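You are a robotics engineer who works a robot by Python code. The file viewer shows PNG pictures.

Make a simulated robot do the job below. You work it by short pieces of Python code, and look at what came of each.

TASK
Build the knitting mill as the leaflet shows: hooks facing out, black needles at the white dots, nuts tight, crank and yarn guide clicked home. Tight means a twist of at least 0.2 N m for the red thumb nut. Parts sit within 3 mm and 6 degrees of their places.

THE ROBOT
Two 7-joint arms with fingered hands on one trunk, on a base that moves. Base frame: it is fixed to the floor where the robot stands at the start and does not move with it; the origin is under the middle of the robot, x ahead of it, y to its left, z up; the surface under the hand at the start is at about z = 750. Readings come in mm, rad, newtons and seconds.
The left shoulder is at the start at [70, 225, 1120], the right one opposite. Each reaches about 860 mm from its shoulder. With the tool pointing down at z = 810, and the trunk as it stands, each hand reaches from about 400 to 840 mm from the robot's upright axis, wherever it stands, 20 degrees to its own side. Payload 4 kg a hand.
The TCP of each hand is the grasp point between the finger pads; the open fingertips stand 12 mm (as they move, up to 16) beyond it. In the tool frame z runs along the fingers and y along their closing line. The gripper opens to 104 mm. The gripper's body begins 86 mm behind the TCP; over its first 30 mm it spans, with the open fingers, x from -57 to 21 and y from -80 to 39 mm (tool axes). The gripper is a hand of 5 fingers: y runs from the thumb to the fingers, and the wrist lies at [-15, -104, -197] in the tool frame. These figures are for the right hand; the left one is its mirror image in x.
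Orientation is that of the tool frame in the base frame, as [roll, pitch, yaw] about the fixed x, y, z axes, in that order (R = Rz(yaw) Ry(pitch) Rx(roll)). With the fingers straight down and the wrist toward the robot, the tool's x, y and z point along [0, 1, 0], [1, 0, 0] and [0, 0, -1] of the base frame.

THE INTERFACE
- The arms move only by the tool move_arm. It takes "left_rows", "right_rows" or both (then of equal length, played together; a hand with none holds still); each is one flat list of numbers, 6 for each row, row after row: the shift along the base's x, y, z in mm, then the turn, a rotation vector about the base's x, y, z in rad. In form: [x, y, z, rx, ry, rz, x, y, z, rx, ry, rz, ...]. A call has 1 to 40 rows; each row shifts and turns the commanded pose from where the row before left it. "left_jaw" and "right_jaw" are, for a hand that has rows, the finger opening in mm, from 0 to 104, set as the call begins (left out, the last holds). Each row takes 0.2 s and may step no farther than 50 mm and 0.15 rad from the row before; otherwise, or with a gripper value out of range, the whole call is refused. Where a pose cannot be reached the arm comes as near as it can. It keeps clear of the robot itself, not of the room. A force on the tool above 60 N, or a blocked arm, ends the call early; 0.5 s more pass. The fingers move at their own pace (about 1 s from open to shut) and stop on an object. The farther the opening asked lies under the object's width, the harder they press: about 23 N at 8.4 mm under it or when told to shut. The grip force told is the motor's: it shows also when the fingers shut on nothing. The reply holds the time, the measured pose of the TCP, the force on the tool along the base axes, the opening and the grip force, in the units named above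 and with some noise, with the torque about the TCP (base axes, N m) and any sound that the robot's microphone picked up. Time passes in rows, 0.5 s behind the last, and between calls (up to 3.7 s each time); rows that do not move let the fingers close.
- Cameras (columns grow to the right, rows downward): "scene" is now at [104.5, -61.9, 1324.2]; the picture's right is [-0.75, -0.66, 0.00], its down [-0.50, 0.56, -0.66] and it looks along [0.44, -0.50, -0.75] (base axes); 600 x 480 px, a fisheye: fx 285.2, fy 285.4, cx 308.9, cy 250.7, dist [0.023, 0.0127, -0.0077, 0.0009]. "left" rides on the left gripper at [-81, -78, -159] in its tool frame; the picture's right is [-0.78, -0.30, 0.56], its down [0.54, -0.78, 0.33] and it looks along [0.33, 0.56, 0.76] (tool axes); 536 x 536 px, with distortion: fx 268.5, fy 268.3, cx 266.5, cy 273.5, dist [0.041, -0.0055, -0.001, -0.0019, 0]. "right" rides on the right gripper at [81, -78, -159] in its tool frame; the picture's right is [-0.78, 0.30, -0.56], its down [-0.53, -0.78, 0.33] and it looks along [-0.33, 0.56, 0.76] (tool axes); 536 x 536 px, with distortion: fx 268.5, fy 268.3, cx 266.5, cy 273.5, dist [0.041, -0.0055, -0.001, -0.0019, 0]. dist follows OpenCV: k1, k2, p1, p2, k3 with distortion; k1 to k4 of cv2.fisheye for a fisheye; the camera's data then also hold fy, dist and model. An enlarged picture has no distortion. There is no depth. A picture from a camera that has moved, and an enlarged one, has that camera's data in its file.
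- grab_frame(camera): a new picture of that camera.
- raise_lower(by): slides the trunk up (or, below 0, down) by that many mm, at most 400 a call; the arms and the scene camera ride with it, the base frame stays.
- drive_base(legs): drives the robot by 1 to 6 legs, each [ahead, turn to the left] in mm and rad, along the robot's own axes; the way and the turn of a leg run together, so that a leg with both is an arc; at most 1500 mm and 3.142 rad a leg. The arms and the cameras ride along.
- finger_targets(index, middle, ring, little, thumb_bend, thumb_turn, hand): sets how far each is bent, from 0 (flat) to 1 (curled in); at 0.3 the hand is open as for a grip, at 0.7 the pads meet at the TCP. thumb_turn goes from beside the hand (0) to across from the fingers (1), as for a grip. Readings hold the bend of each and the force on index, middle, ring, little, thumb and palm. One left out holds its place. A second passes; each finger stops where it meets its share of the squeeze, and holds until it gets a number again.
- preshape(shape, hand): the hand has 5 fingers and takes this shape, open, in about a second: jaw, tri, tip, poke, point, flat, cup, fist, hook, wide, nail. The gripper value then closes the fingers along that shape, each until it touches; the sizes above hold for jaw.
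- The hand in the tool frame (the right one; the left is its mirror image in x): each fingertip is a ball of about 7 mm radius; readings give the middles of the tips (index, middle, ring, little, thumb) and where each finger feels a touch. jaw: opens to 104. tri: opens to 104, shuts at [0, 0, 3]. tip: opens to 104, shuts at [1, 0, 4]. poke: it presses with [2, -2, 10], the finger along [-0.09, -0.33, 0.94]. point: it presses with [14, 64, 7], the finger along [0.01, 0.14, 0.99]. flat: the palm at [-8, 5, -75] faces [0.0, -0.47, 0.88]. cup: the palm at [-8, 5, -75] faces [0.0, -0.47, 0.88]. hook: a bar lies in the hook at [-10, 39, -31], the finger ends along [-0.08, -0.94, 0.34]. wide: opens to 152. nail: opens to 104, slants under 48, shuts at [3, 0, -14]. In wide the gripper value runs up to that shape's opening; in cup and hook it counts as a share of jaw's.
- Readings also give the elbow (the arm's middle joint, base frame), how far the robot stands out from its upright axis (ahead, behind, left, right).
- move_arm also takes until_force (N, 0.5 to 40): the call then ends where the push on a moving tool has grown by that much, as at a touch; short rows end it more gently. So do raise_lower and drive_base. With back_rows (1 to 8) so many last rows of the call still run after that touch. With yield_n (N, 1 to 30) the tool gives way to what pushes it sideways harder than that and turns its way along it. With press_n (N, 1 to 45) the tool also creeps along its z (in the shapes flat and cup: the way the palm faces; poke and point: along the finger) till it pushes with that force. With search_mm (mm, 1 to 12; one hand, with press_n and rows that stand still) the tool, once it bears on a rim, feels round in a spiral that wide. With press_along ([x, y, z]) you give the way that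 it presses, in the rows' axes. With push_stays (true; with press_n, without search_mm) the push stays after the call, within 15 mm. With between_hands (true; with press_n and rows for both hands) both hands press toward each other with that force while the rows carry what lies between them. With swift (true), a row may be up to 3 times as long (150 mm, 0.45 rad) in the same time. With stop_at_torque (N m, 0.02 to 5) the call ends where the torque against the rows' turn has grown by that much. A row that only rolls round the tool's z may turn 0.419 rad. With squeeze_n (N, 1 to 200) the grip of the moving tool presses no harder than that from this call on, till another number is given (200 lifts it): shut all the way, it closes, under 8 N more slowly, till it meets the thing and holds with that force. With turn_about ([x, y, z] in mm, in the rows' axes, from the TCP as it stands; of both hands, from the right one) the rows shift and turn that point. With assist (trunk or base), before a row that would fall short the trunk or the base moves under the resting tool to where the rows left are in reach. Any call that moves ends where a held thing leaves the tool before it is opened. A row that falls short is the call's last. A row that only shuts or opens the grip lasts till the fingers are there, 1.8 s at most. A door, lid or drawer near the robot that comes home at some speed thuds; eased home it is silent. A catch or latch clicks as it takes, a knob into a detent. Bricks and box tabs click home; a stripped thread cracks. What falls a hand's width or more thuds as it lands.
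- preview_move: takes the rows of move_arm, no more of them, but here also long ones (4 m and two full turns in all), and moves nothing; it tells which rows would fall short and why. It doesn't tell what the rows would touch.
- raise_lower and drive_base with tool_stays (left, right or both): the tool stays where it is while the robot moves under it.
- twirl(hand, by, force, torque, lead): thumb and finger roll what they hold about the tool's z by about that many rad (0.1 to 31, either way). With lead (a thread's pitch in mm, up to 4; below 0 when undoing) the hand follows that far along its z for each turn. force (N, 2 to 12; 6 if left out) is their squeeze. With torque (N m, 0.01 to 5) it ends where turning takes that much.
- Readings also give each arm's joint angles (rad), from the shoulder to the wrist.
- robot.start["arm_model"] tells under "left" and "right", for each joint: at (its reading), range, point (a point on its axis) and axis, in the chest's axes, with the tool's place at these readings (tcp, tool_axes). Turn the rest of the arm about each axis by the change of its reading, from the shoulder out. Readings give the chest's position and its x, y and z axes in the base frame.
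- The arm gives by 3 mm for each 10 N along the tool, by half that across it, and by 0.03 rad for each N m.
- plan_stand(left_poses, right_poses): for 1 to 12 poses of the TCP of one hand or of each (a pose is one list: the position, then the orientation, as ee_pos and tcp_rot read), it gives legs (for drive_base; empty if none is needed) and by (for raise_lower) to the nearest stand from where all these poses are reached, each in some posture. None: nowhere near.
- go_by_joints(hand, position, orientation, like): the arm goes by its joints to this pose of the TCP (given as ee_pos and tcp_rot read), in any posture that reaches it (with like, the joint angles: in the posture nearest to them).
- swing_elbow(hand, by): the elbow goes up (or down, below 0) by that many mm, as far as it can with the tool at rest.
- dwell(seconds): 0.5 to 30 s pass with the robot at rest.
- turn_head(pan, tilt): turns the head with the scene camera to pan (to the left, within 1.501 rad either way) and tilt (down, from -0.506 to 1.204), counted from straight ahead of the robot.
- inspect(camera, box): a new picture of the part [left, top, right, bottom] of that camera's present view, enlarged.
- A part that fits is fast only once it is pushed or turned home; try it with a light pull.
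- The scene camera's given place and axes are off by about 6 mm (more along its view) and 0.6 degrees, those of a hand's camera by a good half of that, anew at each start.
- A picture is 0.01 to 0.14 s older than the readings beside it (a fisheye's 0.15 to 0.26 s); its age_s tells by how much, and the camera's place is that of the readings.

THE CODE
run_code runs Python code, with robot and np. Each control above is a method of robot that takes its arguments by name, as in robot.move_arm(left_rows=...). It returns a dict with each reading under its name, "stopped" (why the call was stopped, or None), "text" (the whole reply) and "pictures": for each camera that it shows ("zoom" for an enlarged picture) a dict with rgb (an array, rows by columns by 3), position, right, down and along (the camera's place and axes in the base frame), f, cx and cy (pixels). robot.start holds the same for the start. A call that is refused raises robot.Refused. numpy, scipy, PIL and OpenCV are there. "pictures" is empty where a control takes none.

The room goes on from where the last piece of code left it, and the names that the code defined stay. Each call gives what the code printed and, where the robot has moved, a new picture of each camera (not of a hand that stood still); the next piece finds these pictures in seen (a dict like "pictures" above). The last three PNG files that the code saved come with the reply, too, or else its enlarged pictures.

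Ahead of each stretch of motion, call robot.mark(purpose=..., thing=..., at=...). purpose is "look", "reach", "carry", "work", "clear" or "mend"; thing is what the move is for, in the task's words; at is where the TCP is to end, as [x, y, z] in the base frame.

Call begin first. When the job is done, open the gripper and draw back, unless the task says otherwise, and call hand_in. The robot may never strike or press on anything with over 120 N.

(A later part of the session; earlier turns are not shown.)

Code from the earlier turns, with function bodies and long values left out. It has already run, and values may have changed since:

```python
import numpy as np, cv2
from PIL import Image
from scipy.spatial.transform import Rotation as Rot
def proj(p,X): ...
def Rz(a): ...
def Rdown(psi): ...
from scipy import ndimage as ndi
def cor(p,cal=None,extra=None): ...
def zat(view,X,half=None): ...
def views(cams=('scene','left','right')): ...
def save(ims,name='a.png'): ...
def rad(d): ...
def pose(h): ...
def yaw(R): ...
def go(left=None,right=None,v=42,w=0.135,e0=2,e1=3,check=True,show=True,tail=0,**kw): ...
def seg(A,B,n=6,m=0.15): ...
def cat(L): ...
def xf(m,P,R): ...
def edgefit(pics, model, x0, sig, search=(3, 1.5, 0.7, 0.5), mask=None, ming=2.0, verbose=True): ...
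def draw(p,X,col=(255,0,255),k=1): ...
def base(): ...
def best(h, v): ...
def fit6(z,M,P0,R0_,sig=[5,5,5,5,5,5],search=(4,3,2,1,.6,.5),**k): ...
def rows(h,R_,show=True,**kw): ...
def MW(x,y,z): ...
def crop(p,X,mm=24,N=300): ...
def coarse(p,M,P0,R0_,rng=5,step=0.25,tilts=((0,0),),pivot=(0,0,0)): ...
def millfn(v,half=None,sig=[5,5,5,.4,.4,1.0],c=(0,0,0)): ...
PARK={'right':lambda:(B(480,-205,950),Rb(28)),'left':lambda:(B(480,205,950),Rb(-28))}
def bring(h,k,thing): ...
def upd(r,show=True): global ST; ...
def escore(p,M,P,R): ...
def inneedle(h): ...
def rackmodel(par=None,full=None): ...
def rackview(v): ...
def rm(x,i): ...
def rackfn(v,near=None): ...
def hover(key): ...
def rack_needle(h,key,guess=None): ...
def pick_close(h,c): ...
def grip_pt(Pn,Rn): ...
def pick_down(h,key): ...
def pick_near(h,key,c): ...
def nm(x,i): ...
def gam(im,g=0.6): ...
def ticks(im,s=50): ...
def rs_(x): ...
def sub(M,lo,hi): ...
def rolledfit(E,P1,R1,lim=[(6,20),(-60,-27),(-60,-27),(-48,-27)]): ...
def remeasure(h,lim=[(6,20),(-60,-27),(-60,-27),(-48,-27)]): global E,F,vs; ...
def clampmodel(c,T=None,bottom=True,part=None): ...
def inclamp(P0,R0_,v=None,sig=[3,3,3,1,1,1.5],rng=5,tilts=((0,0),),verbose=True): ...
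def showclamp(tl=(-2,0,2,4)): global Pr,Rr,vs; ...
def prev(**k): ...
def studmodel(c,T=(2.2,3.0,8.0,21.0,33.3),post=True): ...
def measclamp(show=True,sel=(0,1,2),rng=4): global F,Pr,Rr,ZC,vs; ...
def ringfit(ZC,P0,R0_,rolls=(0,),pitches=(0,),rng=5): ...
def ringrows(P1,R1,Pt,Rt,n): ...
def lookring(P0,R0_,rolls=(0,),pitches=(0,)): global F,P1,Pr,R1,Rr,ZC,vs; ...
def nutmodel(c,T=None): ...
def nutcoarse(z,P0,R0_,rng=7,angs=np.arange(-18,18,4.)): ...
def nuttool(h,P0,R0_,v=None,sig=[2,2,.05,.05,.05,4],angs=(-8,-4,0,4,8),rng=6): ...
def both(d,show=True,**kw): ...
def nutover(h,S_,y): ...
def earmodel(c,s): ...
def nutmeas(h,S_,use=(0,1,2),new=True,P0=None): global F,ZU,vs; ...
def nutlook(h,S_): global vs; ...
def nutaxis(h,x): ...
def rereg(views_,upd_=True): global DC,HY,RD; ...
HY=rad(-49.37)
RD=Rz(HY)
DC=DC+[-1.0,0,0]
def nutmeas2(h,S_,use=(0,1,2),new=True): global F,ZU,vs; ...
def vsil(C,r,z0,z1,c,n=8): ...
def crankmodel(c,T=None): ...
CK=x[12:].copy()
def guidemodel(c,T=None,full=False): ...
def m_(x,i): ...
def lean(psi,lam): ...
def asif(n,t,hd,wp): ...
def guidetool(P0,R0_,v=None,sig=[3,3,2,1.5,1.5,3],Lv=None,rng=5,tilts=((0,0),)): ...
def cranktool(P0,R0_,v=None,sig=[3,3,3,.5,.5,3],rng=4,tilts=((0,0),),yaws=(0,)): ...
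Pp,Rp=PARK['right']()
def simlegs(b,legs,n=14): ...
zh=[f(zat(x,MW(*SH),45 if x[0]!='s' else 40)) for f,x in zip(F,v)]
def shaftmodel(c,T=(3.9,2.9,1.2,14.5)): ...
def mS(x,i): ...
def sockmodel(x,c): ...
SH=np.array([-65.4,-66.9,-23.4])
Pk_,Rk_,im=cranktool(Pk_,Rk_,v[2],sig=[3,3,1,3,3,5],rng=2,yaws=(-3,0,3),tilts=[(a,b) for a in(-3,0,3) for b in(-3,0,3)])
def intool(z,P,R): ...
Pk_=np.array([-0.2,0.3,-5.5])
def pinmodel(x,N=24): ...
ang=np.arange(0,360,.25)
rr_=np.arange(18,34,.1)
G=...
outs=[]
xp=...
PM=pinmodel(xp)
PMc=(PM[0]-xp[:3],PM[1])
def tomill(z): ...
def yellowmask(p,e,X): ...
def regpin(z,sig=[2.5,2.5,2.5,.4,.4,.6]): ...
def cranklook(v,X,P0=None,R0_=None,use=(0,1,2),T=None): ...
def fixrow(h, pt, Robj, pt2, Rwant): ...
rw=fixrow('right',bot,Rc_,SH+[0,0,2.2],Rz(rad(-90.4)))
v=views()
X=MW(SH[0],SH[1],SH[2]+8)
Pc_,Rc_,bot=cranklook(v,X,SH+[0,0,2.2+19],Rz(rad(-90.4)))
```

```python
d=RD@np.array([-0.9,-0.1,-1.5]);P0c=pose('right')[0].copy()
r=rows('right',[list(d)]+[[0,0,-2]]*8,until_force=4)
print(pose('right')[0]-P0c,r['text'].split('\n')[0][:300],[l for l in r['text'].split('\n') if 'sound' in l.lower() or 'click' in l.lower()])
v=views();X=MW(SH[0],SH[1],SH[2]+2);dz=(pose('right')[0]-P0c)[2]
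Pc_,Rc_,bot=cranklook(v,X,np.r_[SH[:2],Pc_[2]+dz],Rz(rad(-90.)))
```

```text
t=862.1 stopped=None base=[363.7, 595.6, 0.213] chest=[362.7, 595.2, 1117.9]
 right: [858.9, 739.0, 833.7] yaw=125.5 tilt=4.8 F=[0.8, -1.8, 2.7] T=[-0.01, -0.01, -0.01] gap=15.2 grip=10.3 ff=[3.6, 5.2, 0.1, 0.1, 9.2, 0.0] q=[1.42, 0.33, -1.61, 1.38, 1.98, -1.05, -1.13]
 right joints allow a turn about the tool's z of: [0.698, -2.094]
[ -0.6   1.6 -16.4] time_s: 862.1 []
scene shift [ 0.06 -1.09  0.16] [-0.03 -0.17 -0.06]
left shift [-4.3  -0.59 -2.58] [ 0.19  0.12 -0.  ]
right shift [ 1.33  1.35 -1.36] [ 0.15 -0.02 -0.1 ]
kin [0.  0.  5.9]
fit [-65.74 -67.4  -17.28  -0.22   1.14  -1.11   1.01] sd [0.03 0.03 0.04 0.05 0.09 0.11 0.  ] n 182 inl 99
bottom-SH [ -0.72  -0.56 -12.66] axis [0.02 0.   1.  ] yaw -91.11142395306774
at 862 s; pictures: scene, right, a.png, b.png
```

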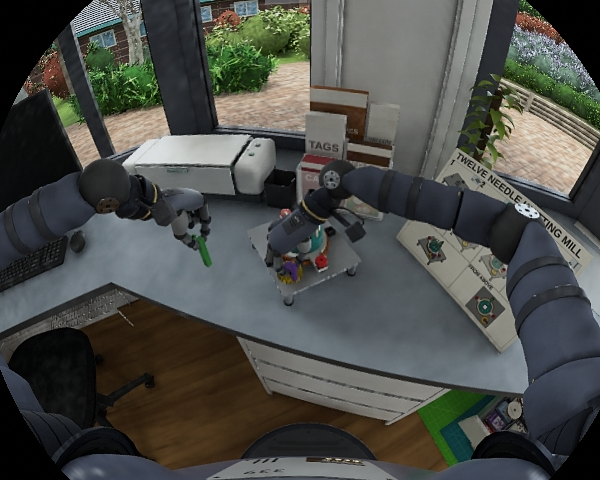

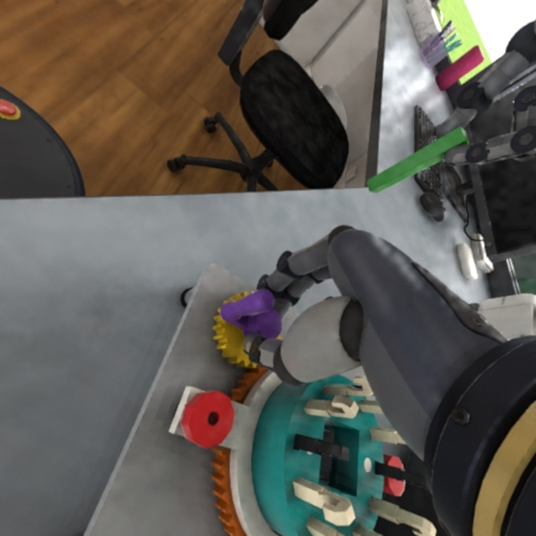

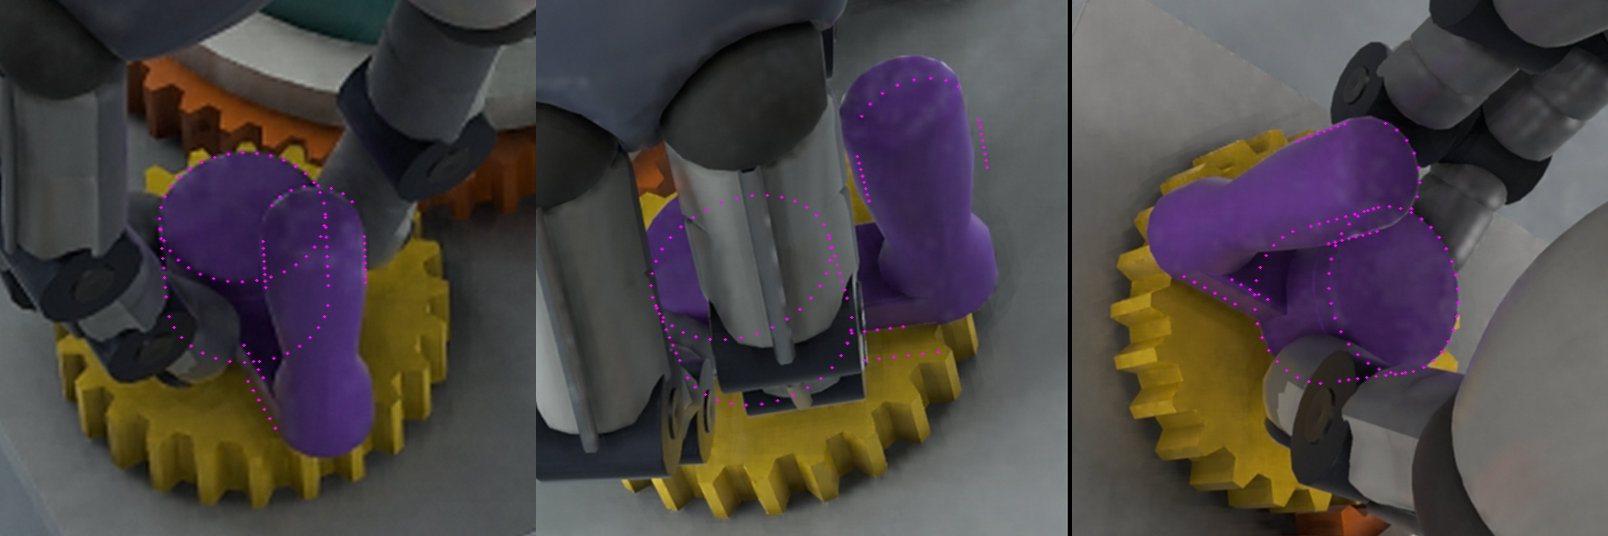

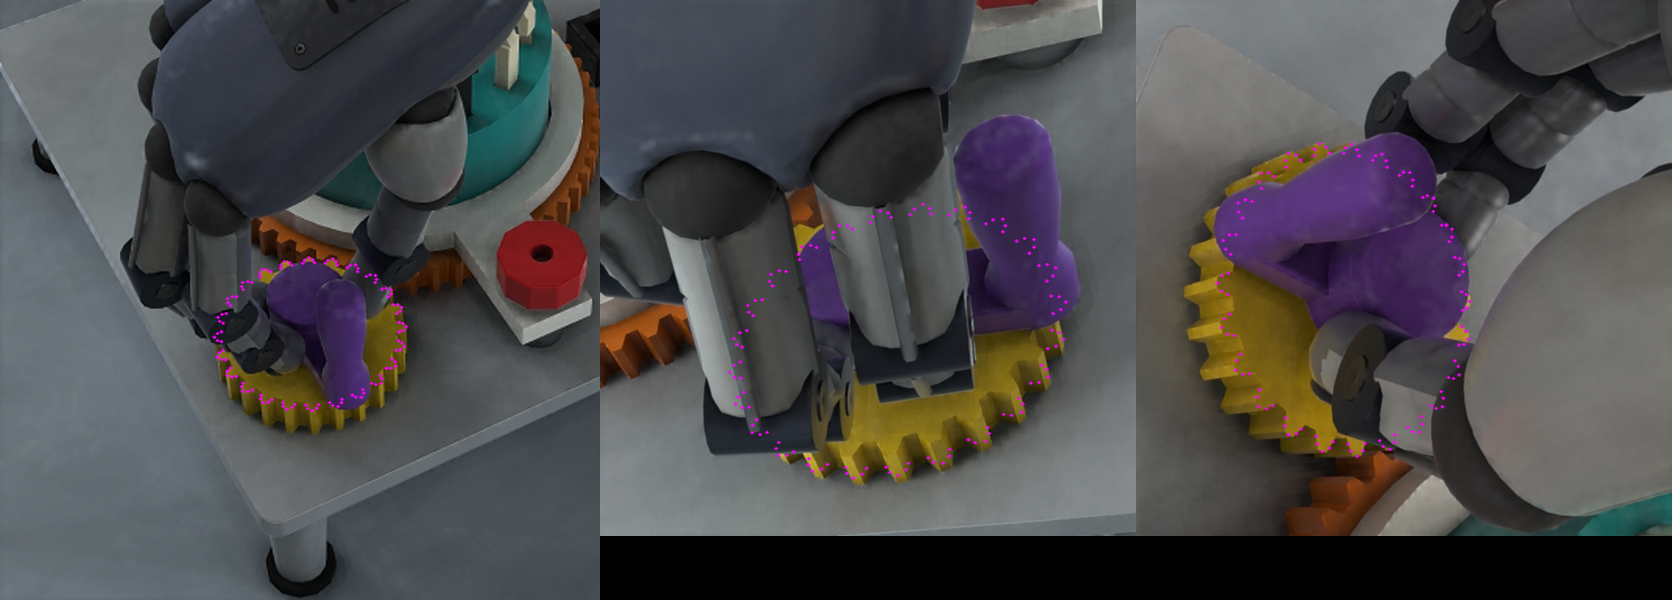

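```python
robot.mark(purpose='work',thing='crank',at=(pose('right')[0]+[0,0,-2]).round().tolist())
P0c=pose('right')[0].copy()
r=rows('right',[[0,0,0],[0,0,0]]+[[0,0,-1]]*8,jaw=0,squeeze_n=24,until_force=14)
print(pose('right')[0]-P0c);print(r['text'])
```

```text
NOTE: heard: snap
t=864.3 stopped=None base=[363.6, 595.6, 0.213] chest=[360.7, 596.1, 1117.9]
 right: [858.0, 737.5, 830.0] yaw=125.5 tilt=5.0 F=[1.0, -2.4, 11.1] T=[0.11, 0.05, -0.05] gap=13.8 grip=22.4 ff=[9.0, 13.8, 0.1, 0.0, 21.4, 0.1] q=[1.41, 0.34, -1.6, 1.38, 1.97, -1.04, -1.14]
 right joints allow a turn about the tool's z of: [0.698, -2.094] | heard: snap
[-0.9 -1.5 -3.7]
time_s: 864.3
left_ee_pos: [793.7, 891.3, 951.4]
left_tcp_rot: [3.14, -0.004, 1.29]
left_ft_force: [0.0, -0.1, 0.1]
left_wrist_torque: [0.03, -0.01, -0.01]
left_finger_gap: 9.9
left_grip_force: 10.3
left_shape: tip
left_bend: [0.68, 1.0, 1.0, 1.0, 0.66, 1.0]
left_finger forces: [8.3, 0.0, 0.0, 0.0, 8.2, 0.0]
left_fingertips: [[-1.4, 8.1, 4.1], [7.9, -2.0, -58.0], [26.5, -4.8, -66.3], [37.3, -6.1, -71.8], [0.1, -12.4, 2.0]]
left_touch: [[-1.2, 5.7, 3.8], -, -, -, [0.3, -6.7, 2.3]]
left_joint angles: [1.775, 1.155, -1.7, 2.183, 1.3, -1.025, 0.639]
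left_elbow: [470.4, 1148.2, 1145.1]
right_ee_pos: [858.0, 737.5, 830.0]
right_tcp_rot: [-3.141, 0.087, -2.522]
right_ft_force: [1.0, -2.4, 11.1]
right_wrist_torque: [0.11, 0.05, -0.05]
right_finger_gap: 13.8
right_grip_force: 22.4
right_shape: tri
right_bend: [0.68, 0.65, 1.0, 1.0, 0.64, 1.0]
right_finger forces: [9.0, 13.8, 0.1, 0.0, 21.4, 0.1]
right_fingertips: [[9.0, 10.4, 3.2], [-10.1, 13.9, 3.2], [-24.8, -3.1, -65.5], [-36.9, -5.3, -70.7], [0.8, -13.6, 3.1]]
right_touch: [[6.1, 9.2, 3.4], [-8.5, 10.6, 5.8], -, -, [-1.5, -10.6, 2.3]]
right_joint angles: [1.41, 0.339, -1.604, 1.381, 1.972, -1.045, -1.136]
right_elbow: [805.3, 365.0, 1070.5]
right joints allow a turn about the tool's z of: [0.698, -2.094]
trunk travel left (down, up): [-614.0, 326.0]
robot x, y, heading: [363.6, 595.6, 0.213]
stands out: [611.0, 270.0, 587.0, 383.0]
chest position: [360.7, 596.1, 1117.9]
chest axes: [[0.9788, 0.2049, 0.001], [-0.2049, 0.9788, 0.0003], [-0.001, -0.0006, 1.0]]
head pan, tilt: [0.002, 0.85]
heard: snap
at 864 s; pictures: scene
```

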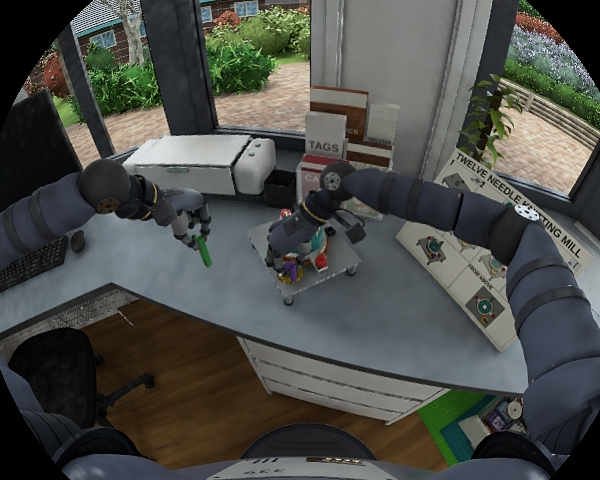

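```python
r=rows('right',[[0,0,2],[0,0,2],[0,0,1],[0,0,0],[0,0,0]]);print(r.get('right_mean force'))
f=r['right_mean force'][2]
if f>-2.2:
    r=rows('right',[[0,0,min(2.0,(f+2.8)*0.42)],[0,0,0],[0,0,0]]);print(r.get('right_mean force'))
v=views();X=MW(SH[0],SH[1],SH[2]+2)
Pc_,Rc_,bot=cranklook(v,X,np.r_[SH[:2],-18.5],Rz(rad(-90.)),use=(0,2))
```

```text
t=865.4 stopped=None base=[363.7, 595.6, 0.213] chest=[363.2, 595.4, 1117.3]
 right: [858.1, 737.3, 830.3] yaw=125.4 tilt=4.8 F=[-0.4, -1.9, 4.3] T=[0.09, 0.02, -0.06] gap=13.7 grip=22.8 ff=[8.6, 13.7, 0.1, 0.1, 20.9, 0.0] q=[1.41, 0.34, -1.6, 1.38, 1.97, -1.05, -1.13]
 right joints allow a turn about the tool's z of: [0.698, -2.094]
[-0.09, -1.32, 4.51]
t=866.1 stopped=None base=[363.7, 595.6, 0.213] chest=[363.5, 595.6, 1117.3]
 right: [856.8, 736.6, 833.0] yaw=125.4 tilt=4.8 F=[-0.3, -0.4, 0.6] T=[0.11, -0.03, -0.08] gap=13.5 grip=23.1 ff=[8.5, 13.9, 0.0, 0.0, 20.8, 0.0] q=[1.41, 0.34, -1.6, 1.38, 1.97, -1.05, -1.13]
 right joints allow a turn about the tool's z of: [0.698, -2.094]
[0.21, -0.25, 1.45]
scene shift [-0.17 -1.1   0.3 ] [-0.1  -0.07 -0.05]
left shift [-4.92 -0.58 -0.89] [-0.14  0.24 -0.19]
right shift [ 2.57  0.29 -1.6 ] [ 0.13 -0.08 -0.23]
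kin [0.  0.  4.9]
fit [-65.6  -66.95 -18.82  -0.35   0.07  -5.49   1.01] sd [0.03 0.04 0.06 0.06 0.1  0.12 0.  ] n 157 inl 94
bottom-SH [ -0.22  -0.16 -14.32] axis [0.   0.01 1.  ] yaw -95.49251138998486
at 866 s; pictures: scene, a.png, b.png
```

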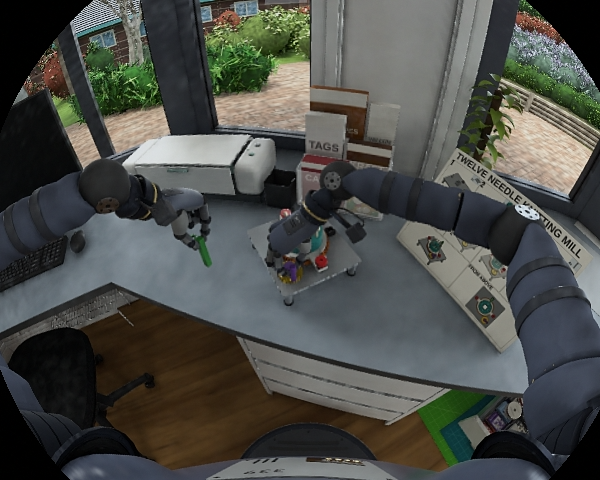

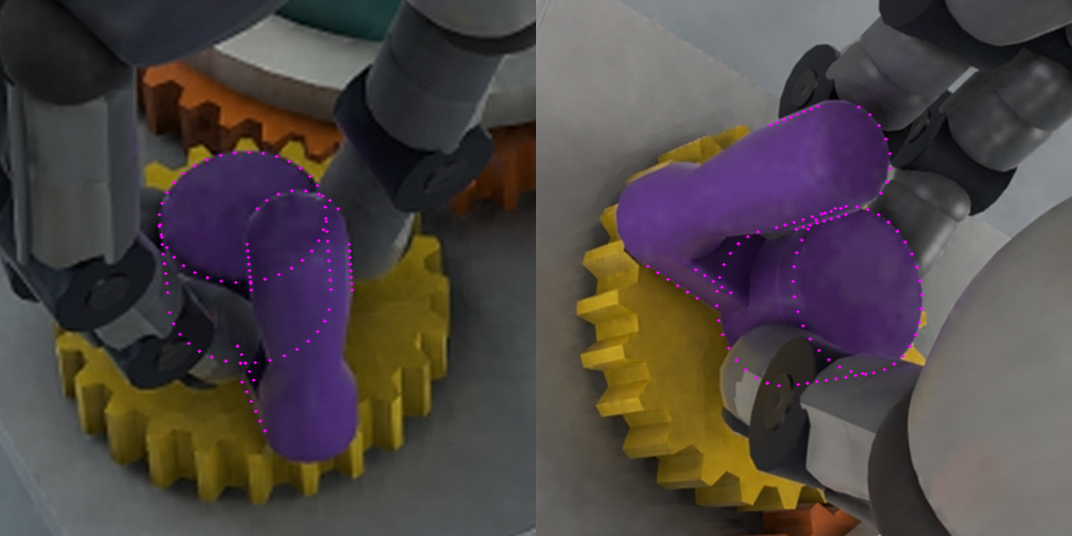

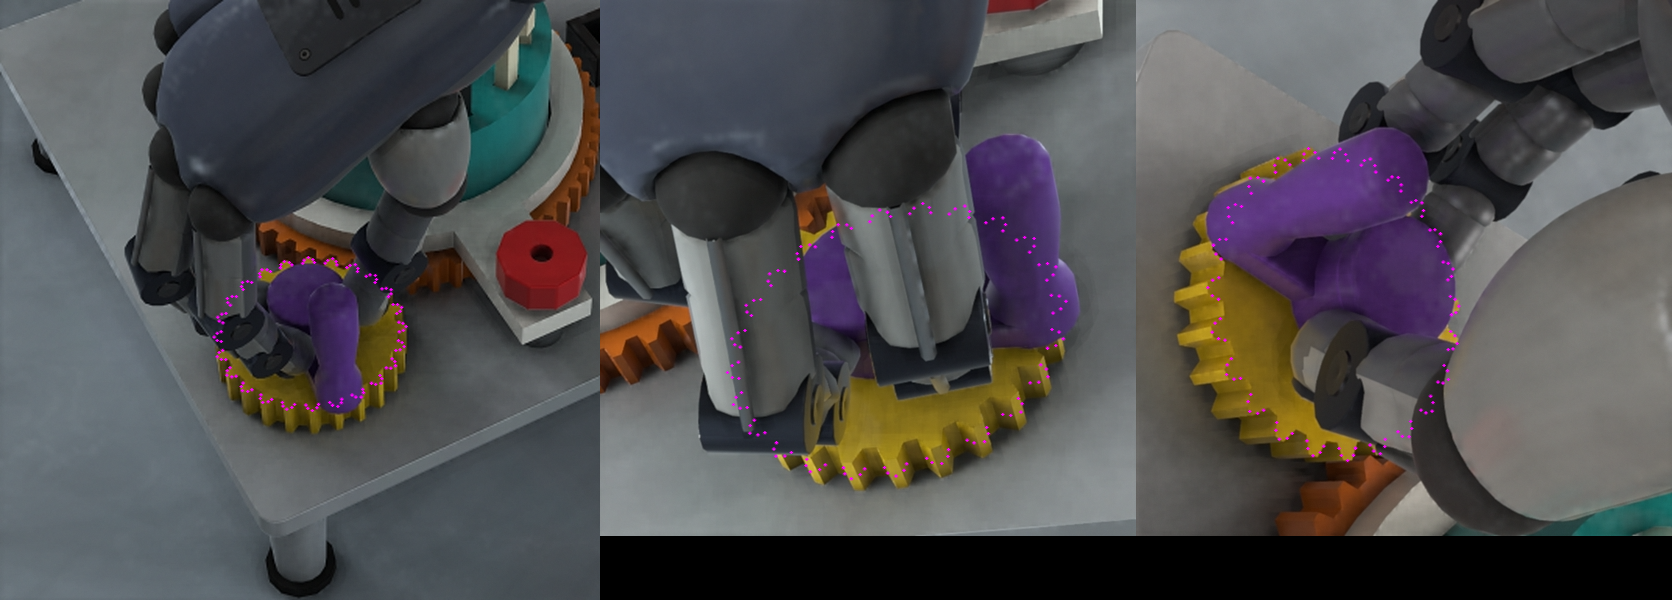

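```python
r=rows('right',[[0,0,1.3],[0,0,1.3],[0,0,0],[0,0,0],[0,0,0]]);print(r.get('right_mean force'))
v=views();X=MW(SH[0],SH[1],SH[2]+2)
Pc_,Rc_,bot=cranklook(v,X,np.r_[SH[:2],-18.5],Rz(rad(-94.)),use=(0,2))
```

```text
t=867.2 stopped=None base=[363.7, 595.6, 0.213] chest=[362.4, 595.0, 1117.2]
 right: [857.3, 736.8, 833.4] yaw=125.4 tilt=4.6 F=[-1.1, 0.5, -3.9] T=[0.08, -0.02, -0.09] gap=13.5 grip=23.0 ff=[10.0, 16.6, 0.0, 0.0, 21.1, 0.0] q=[1.41, 0.34, -1.6, 1.39, 1.97, -1.05, -1.13]
 right joints allow a turn about the tool's z of: [0.698, -2.094]
[-0.14, 0.23, -3.61]
scene shift [ 0.02 -0.6  -0.29] [-0.1  -0.09 -0.09]
left shift [-4.93 -0.57  0.13] [-0.23  0.61  0.24]
right shift [ 2.67  0.26 -1.56] [ 0.03 -0.11 -0.14]
kin [0.  0.  4.9]
fit [-65.59 -66.99 -18.73  -0.37   0.04  -1.35   1.01] sd [0.03 0.04 0.06 0.07 0.11 0.13 0.  ] n 157 inl 87
bottom-SH [ -0.2   -0.22 -14.22] axis [0.   0.01 1.  ] yaw -95.35186753298908
at 867 s; pictures: scene, a.png, b.png
```

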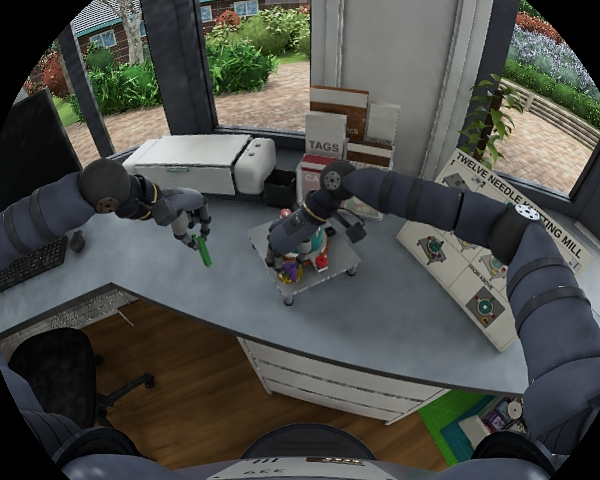

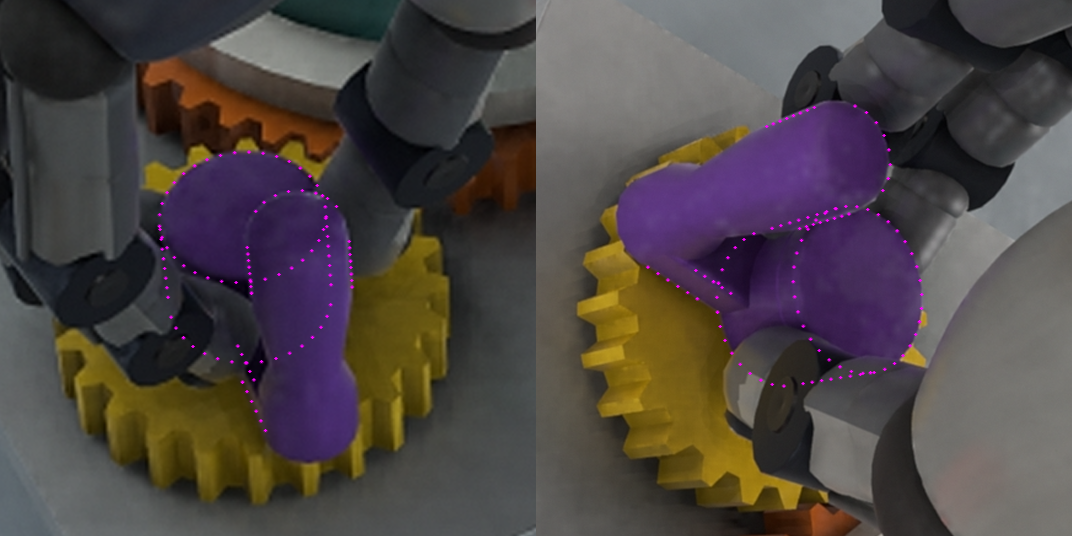

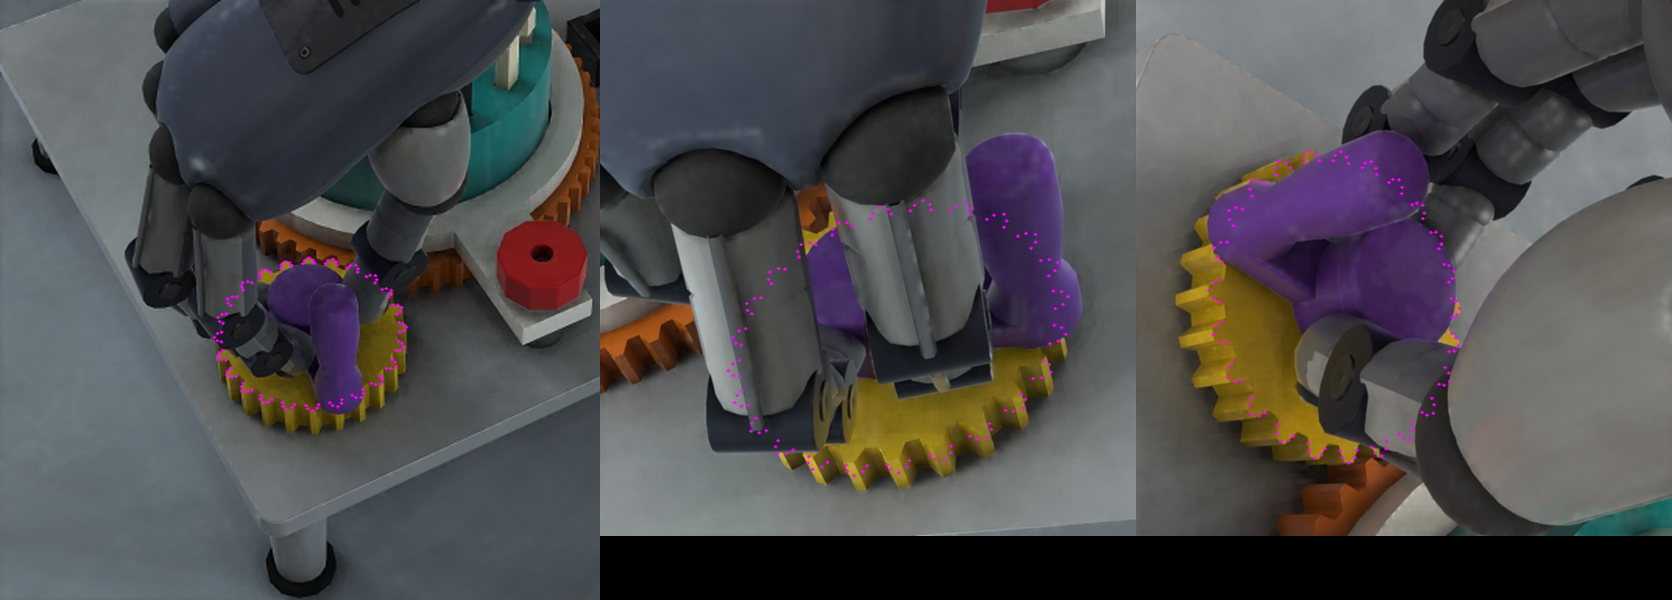

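```python
robot.mark(purpose='work',thing='crank',at=(pose('right')[0]+[0,0,-2]).round().tolist())
r=rows('right',[[0,0,-1.6],[0,0,-1.6]]+[[0,0,0,0,0,0.015]]*6,stop_at_torque=0.10)
v=views();X=MW(SH[0],SH[1],SH[2]+2)
Pc_,Rc_,bot=cranklook(v,X,np.r_[SH[:2],-18.5],Rz(rad(-93.)),use=(0,2))
```

```text
NOTE: stopped in row 7 (right hand): the torque grew by the amount asked; the commanded pose is now the measured one
t=869.4 stopped=stopped in row 7 (right hand): the torque grew by the amount asked; the commanded pose is now the measured one base=[363.6, 595.6, 0.213] chest=[361.9, 594.6, 1117.2]
 right: [857.3, 737.0, 833.2] yaw=128.1 tilt=4.9 F=[0.2, -1.3, 0.3] T=[0.1, 0.01, -0.22] gap=13.6 grip=23.4 ff=[9.5, 16.4, 0.0, 0.0, 22.8, 0.0] q=[1.4, 0.33, -1.59, 1.36, 1.98, -1.09, -1.19]
 right joints allow a turn about the tool's z of: [0.698, -2.094] | stopped in row 7 (right hand): the torque grew by the amount asked; the commanded pose is now the measured one
scene shift [-0.01 -0.66 -0.27] [-0.11 -0.07 -0.02]
left shift [-1.18  0.68 -1.35] [-0.05 -0.05 -0.02]
right shift [1.52 0.65 0.13] [-0.19 -0.11 -0.12]
kin [0.  0.  4.9]
fit [-65.48 -66.76 -19.17   0.02   0.51  -2.91   1.01] sd [0.03 0.04 0.05 0.06 0.1  0.13 0.  ] n 156 inl 99
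bottom-SH [ -0.24   0.15 -14.69] axis [ 0.01 -0.    1.  ] yaw -95.91149822696057
at 869 s; pictures: scene, a.png, b.png
```

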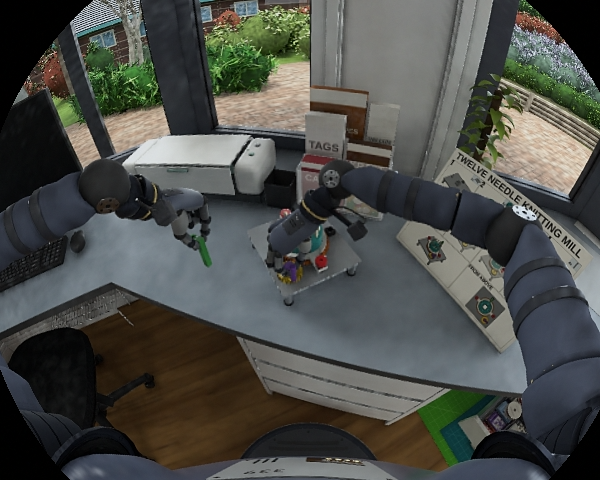

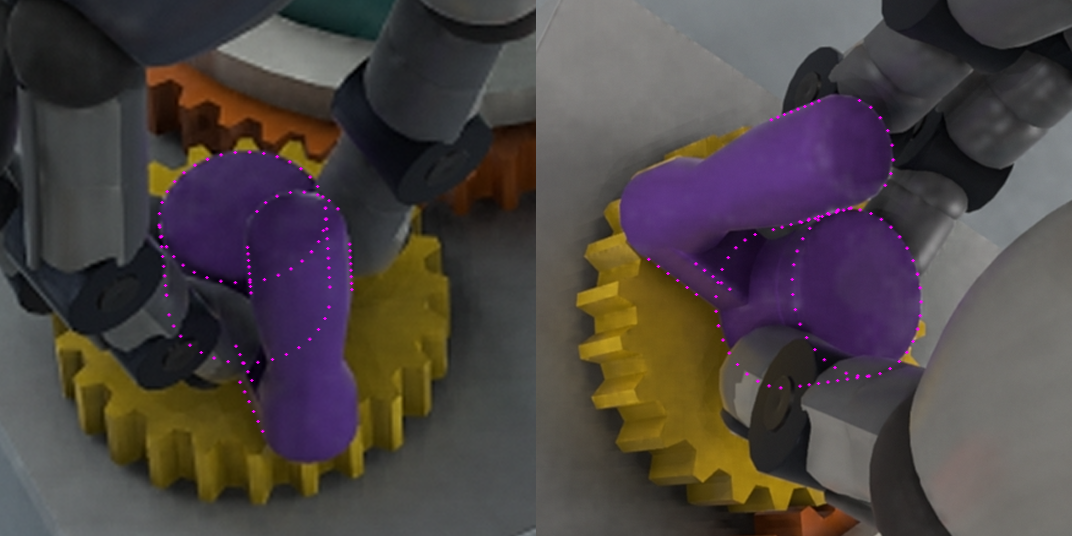

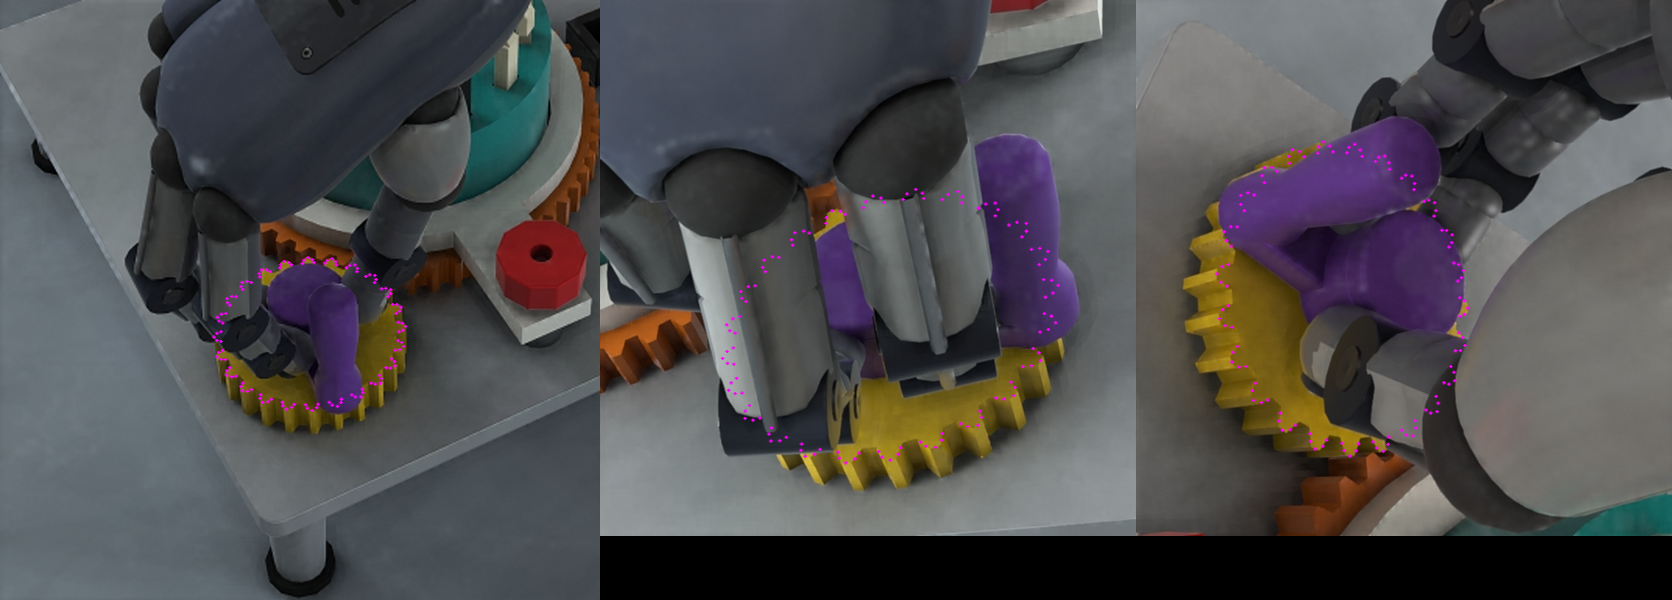

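```python
P,R=pose('right');Pp,Rp=PARK['right']()
robot.mark(purpose='clear',thing='crank',at=Pp.round().tolist())
r=rows('right',[[0,0,0,0,0,-0.03],[0,0,0],[0,0,0]],jaw=31)
print(r['right_fingertips'],r.get('right_touch'))
if max(r['right_finger forces'])<1 and r['right_finger_gap']>27:
    P,R=pose('right')
    r=go(right=[(P+[-4,0,70],None,25),(P+[0,-70,110],Rdown(HY+2.4),40),(Pp,Rp)])
    v=views();F=[millfn(x) for x in v]
    for f in F: print(f.Pd-DC,np.degrees(np.arctan2(f.Rd[1,0],f.Rd[0,0])))
    zz=[f(zat(x,MW(SH[0],SH[1]-8,-18),45 if x[0]!='s' else 40)) for f,x in zip(F,v)]
    save([z['rgb'] for z in zz],'a.png')
```

```text
Traceback (most recent call last):
  File "code232", line 1, in <module>
    P,R=pose('right');Pp,Rp=PARK['right']()
                            ~~~~~~~~~~~~~^^
  File "code68", line 2, in <lambda>
    PARK={'right':lambda:(B(480,-205,950),Rb(28)),'left':lambda:(B(480,205,950),Rb(-28))}
                          ~^^^^^^^^^^^^^^
TypeError: 'numpy.ndarray' object is not callable
at 869 s; pictures: none, as the robot has not moved
```

```python
def B(x,y,z):
    b_=base();return np.array([b_[0],b_[1],0.])+Rz(b_[2])@np.array([x,y,z],float)
P,R=pose('right');Pp,Rp=PARK['right']();print(Pp,yaw(Rp))
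assert np.linalg.norm(Pp-[875,496,950])<15
robot.mark(purpose='clear',thing='crank',at=Pp.round().tolist())
r=rows('right',[[0,0,0,0,0,-0.03],[0,0,0],[0,0,0]],jaw=31)
print(r['right_fingertips'],r.get('right_touch'))
if max(r['right_finger forces'])<1 and r['right_finger_gap']>27:
    P,R=pose('right')
    r=go(right=[(P+[-4,0,70],None,25),(P+[0,-70,110],Rdown(HY+2.4),40),(Pp,Rp)])
    v=views();F=[millfn(x) for x in v]
    for f in F: print(f.Pd-DC,np.degrees(np.arctan2(f.Rd[1,0],f.Rd[0,0])))
    zz=[f(zat(x,MW(SH[0],SH[1]-8,-18),45 if x[0]!='s' else 40)) for f,x in zip(F,v)]
    save([z['rgb'] for z in zz],'a.png')
```

```text
[873.73 492.35 950.  ] 0.6951481025964402
t=870.5 stopped=None base=[363.7, 595.6, 0.213] chest=[362.0, 594.9, 1117.2]
 right: [858.2, 737.7, 832.8] yaw=126.8 tilt=5.0 F=[-0.5, -0.1, 0.7] T=[0.02, 0.02, -0.01] gap=30.3 grip=0.1 ff=[0.0, 0.1, 0.0, 0.0, 0.0, 0.0] q=[1.4, 0.34, -1.59, 1.37, 1.97, -1.07, -1.16]
 right joints allow a turn about the tool's z of: [0.698, -2.094]
[[9.8, 23.7, 2.5], [-9.4, 22.5, 3.8], [-24.4, -6.8, -62.4], [-36.8, -7.0, -66.9], [0.0, -23.4, 3.4]] None
t=874.0 stopped=None base=[363.7, 595.6, 0.213] chest=[363.2, 595.4, 1120.3]
 right: [872.7, 491.5, 949.1] yaw=39.8 tilt=0.1 F=[-0.7, 0.8, 0.1] T=[-0.02, 0.05, -0.03] gap=30.1 grip=0.1 ff=[0.1, 0.0, 0.0, 0.1, 0.1, 0.1] q=[1.82, 1.17, -1.77, 2.2, 1.3, -1.0, 0.64]
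 right joints allow a turn about the tool's z of: [2.618, -3.491]
[-1.04 -0.64  0.52] -49.19307099282062
[-0.73  1.37 -0.71] -49.5621816429991
[ 1.14 -0.13 -1.46] -49.248988315055705
at 874 s; pictures: scene, right, a.png
```

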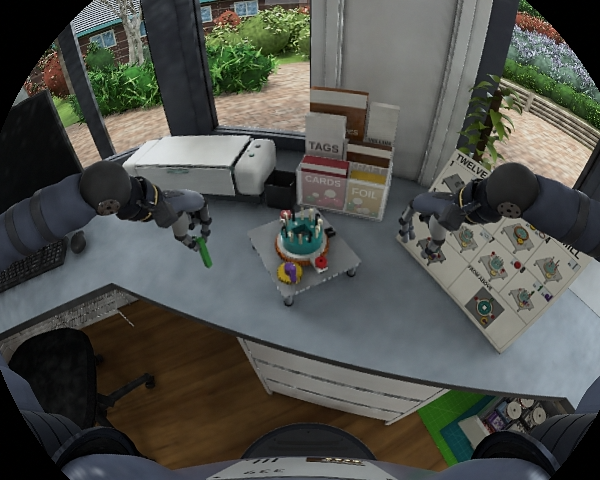

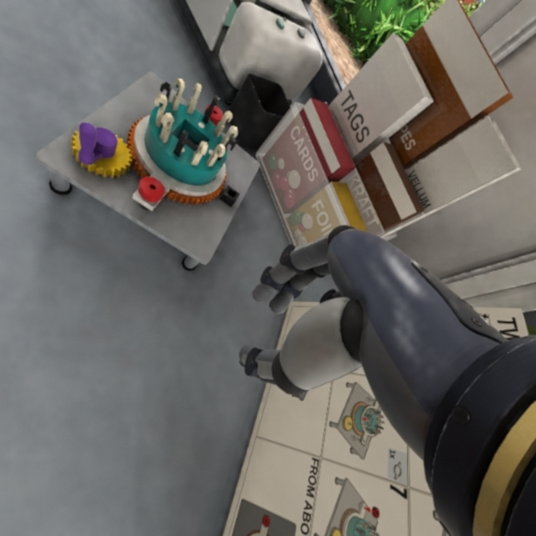

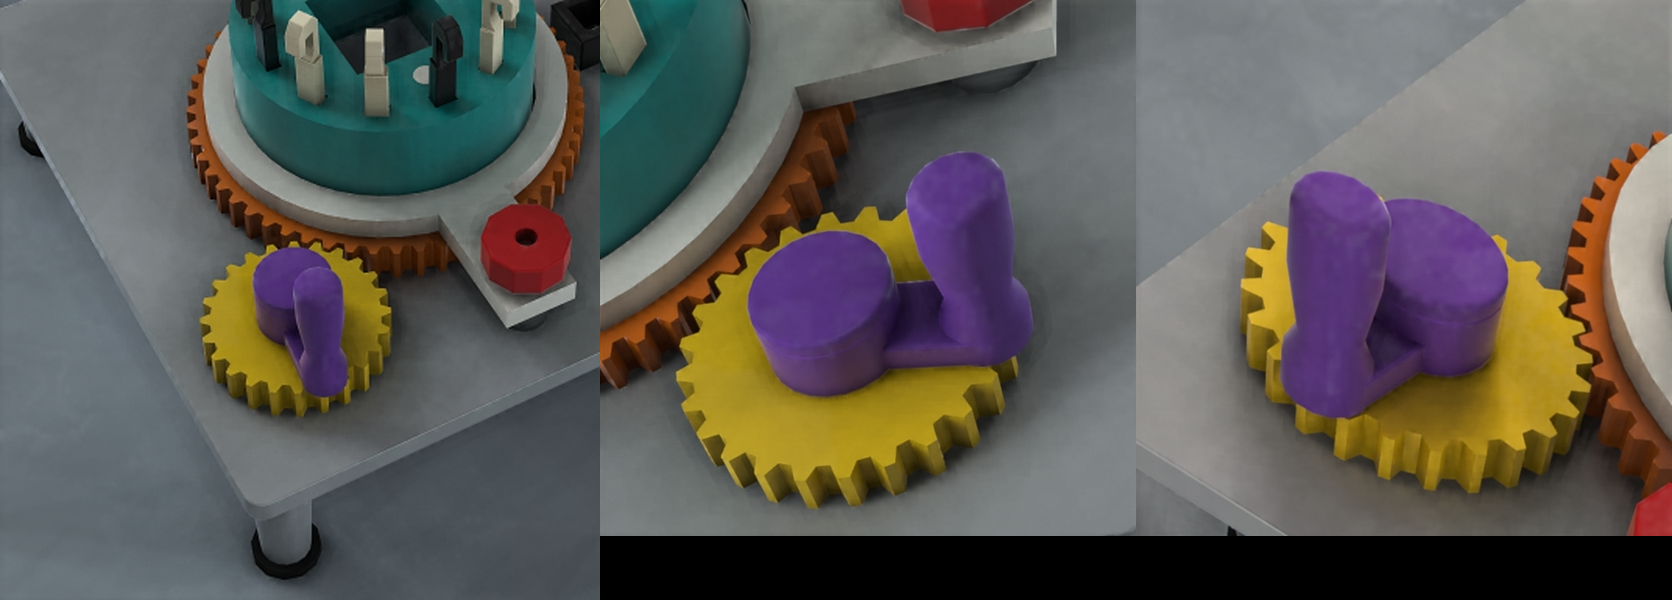

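```python
def pm(p,e,X):
    im=p['rgb'].astype(float);y=(im[...,2]-im[...,1]>18)&(im[...,0]-im[...,1]>8);y=ndi.binary_dilation(y,iterations=3)
    H,W_=y.shape;return y[np.clip(e[:,1].round().astype(int),0,H-1),np.clip(e[:,0].round().astype(int),0,W_-1)]
def mK(x,i):
    R=Rz(rad(x[3]));return xf(crankmodel(R.T@(zz[i]['position']-x[:3]),x[4:]),x[:3],R)
xK=edgefit(zz,mK,[SH[0],SH[1],-18.7,-95,*CK],[1,1,1,3,.4,.5,.5,.3,.5,.4,.4],search=(1.2,.7,.5,.3),mask=pm,ming=1)
save([draw(crop(q,xK[:3]+[0,-10,0],32,536),mK(xK,i)[0]) for i,q in enumerate(zz)],'a.png')
# top-down rectification of the plate
zb=[f(zat(x,MW(0,0,-50),h)) for f,x,h in zip(F,v,(70,120,125))]
g_=np.arange(-140,140,.35);GX,GY=np.meshgrid(g_,-g_);outs=[]
for z in (zb[0],zb[2]):
    uv=proj(z,np.stack([GX,GY,np.full_like(GX,-50.3)],-1).reshape(-1,3)).reshape(*GX.shape,2).astype(np.float32);outs.append(cv2.remap(np.ascontiguousarray(z['rgb']),uv[...,0],uv[...,1],cv2.INTER_LINEAR))
save(outs,'b.png')
a_=robot.inspect(camera='scene',box=[462,284,508,330])['pictures']['zoom'];save([a_['rgb']],'c.png')
```

```text
fit [-65.4  -66.81 -19.   -96.36  11.92  18.1   24.77   6.89  27.53   6.68   8.45] sd [0.02 0.02 0.04 0.06 0.01 0.07 0.03 0.01 0.06 0.04 0.08] n 261 inl 179
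at 874 s; pictures: a.png, b.png, c.png
```

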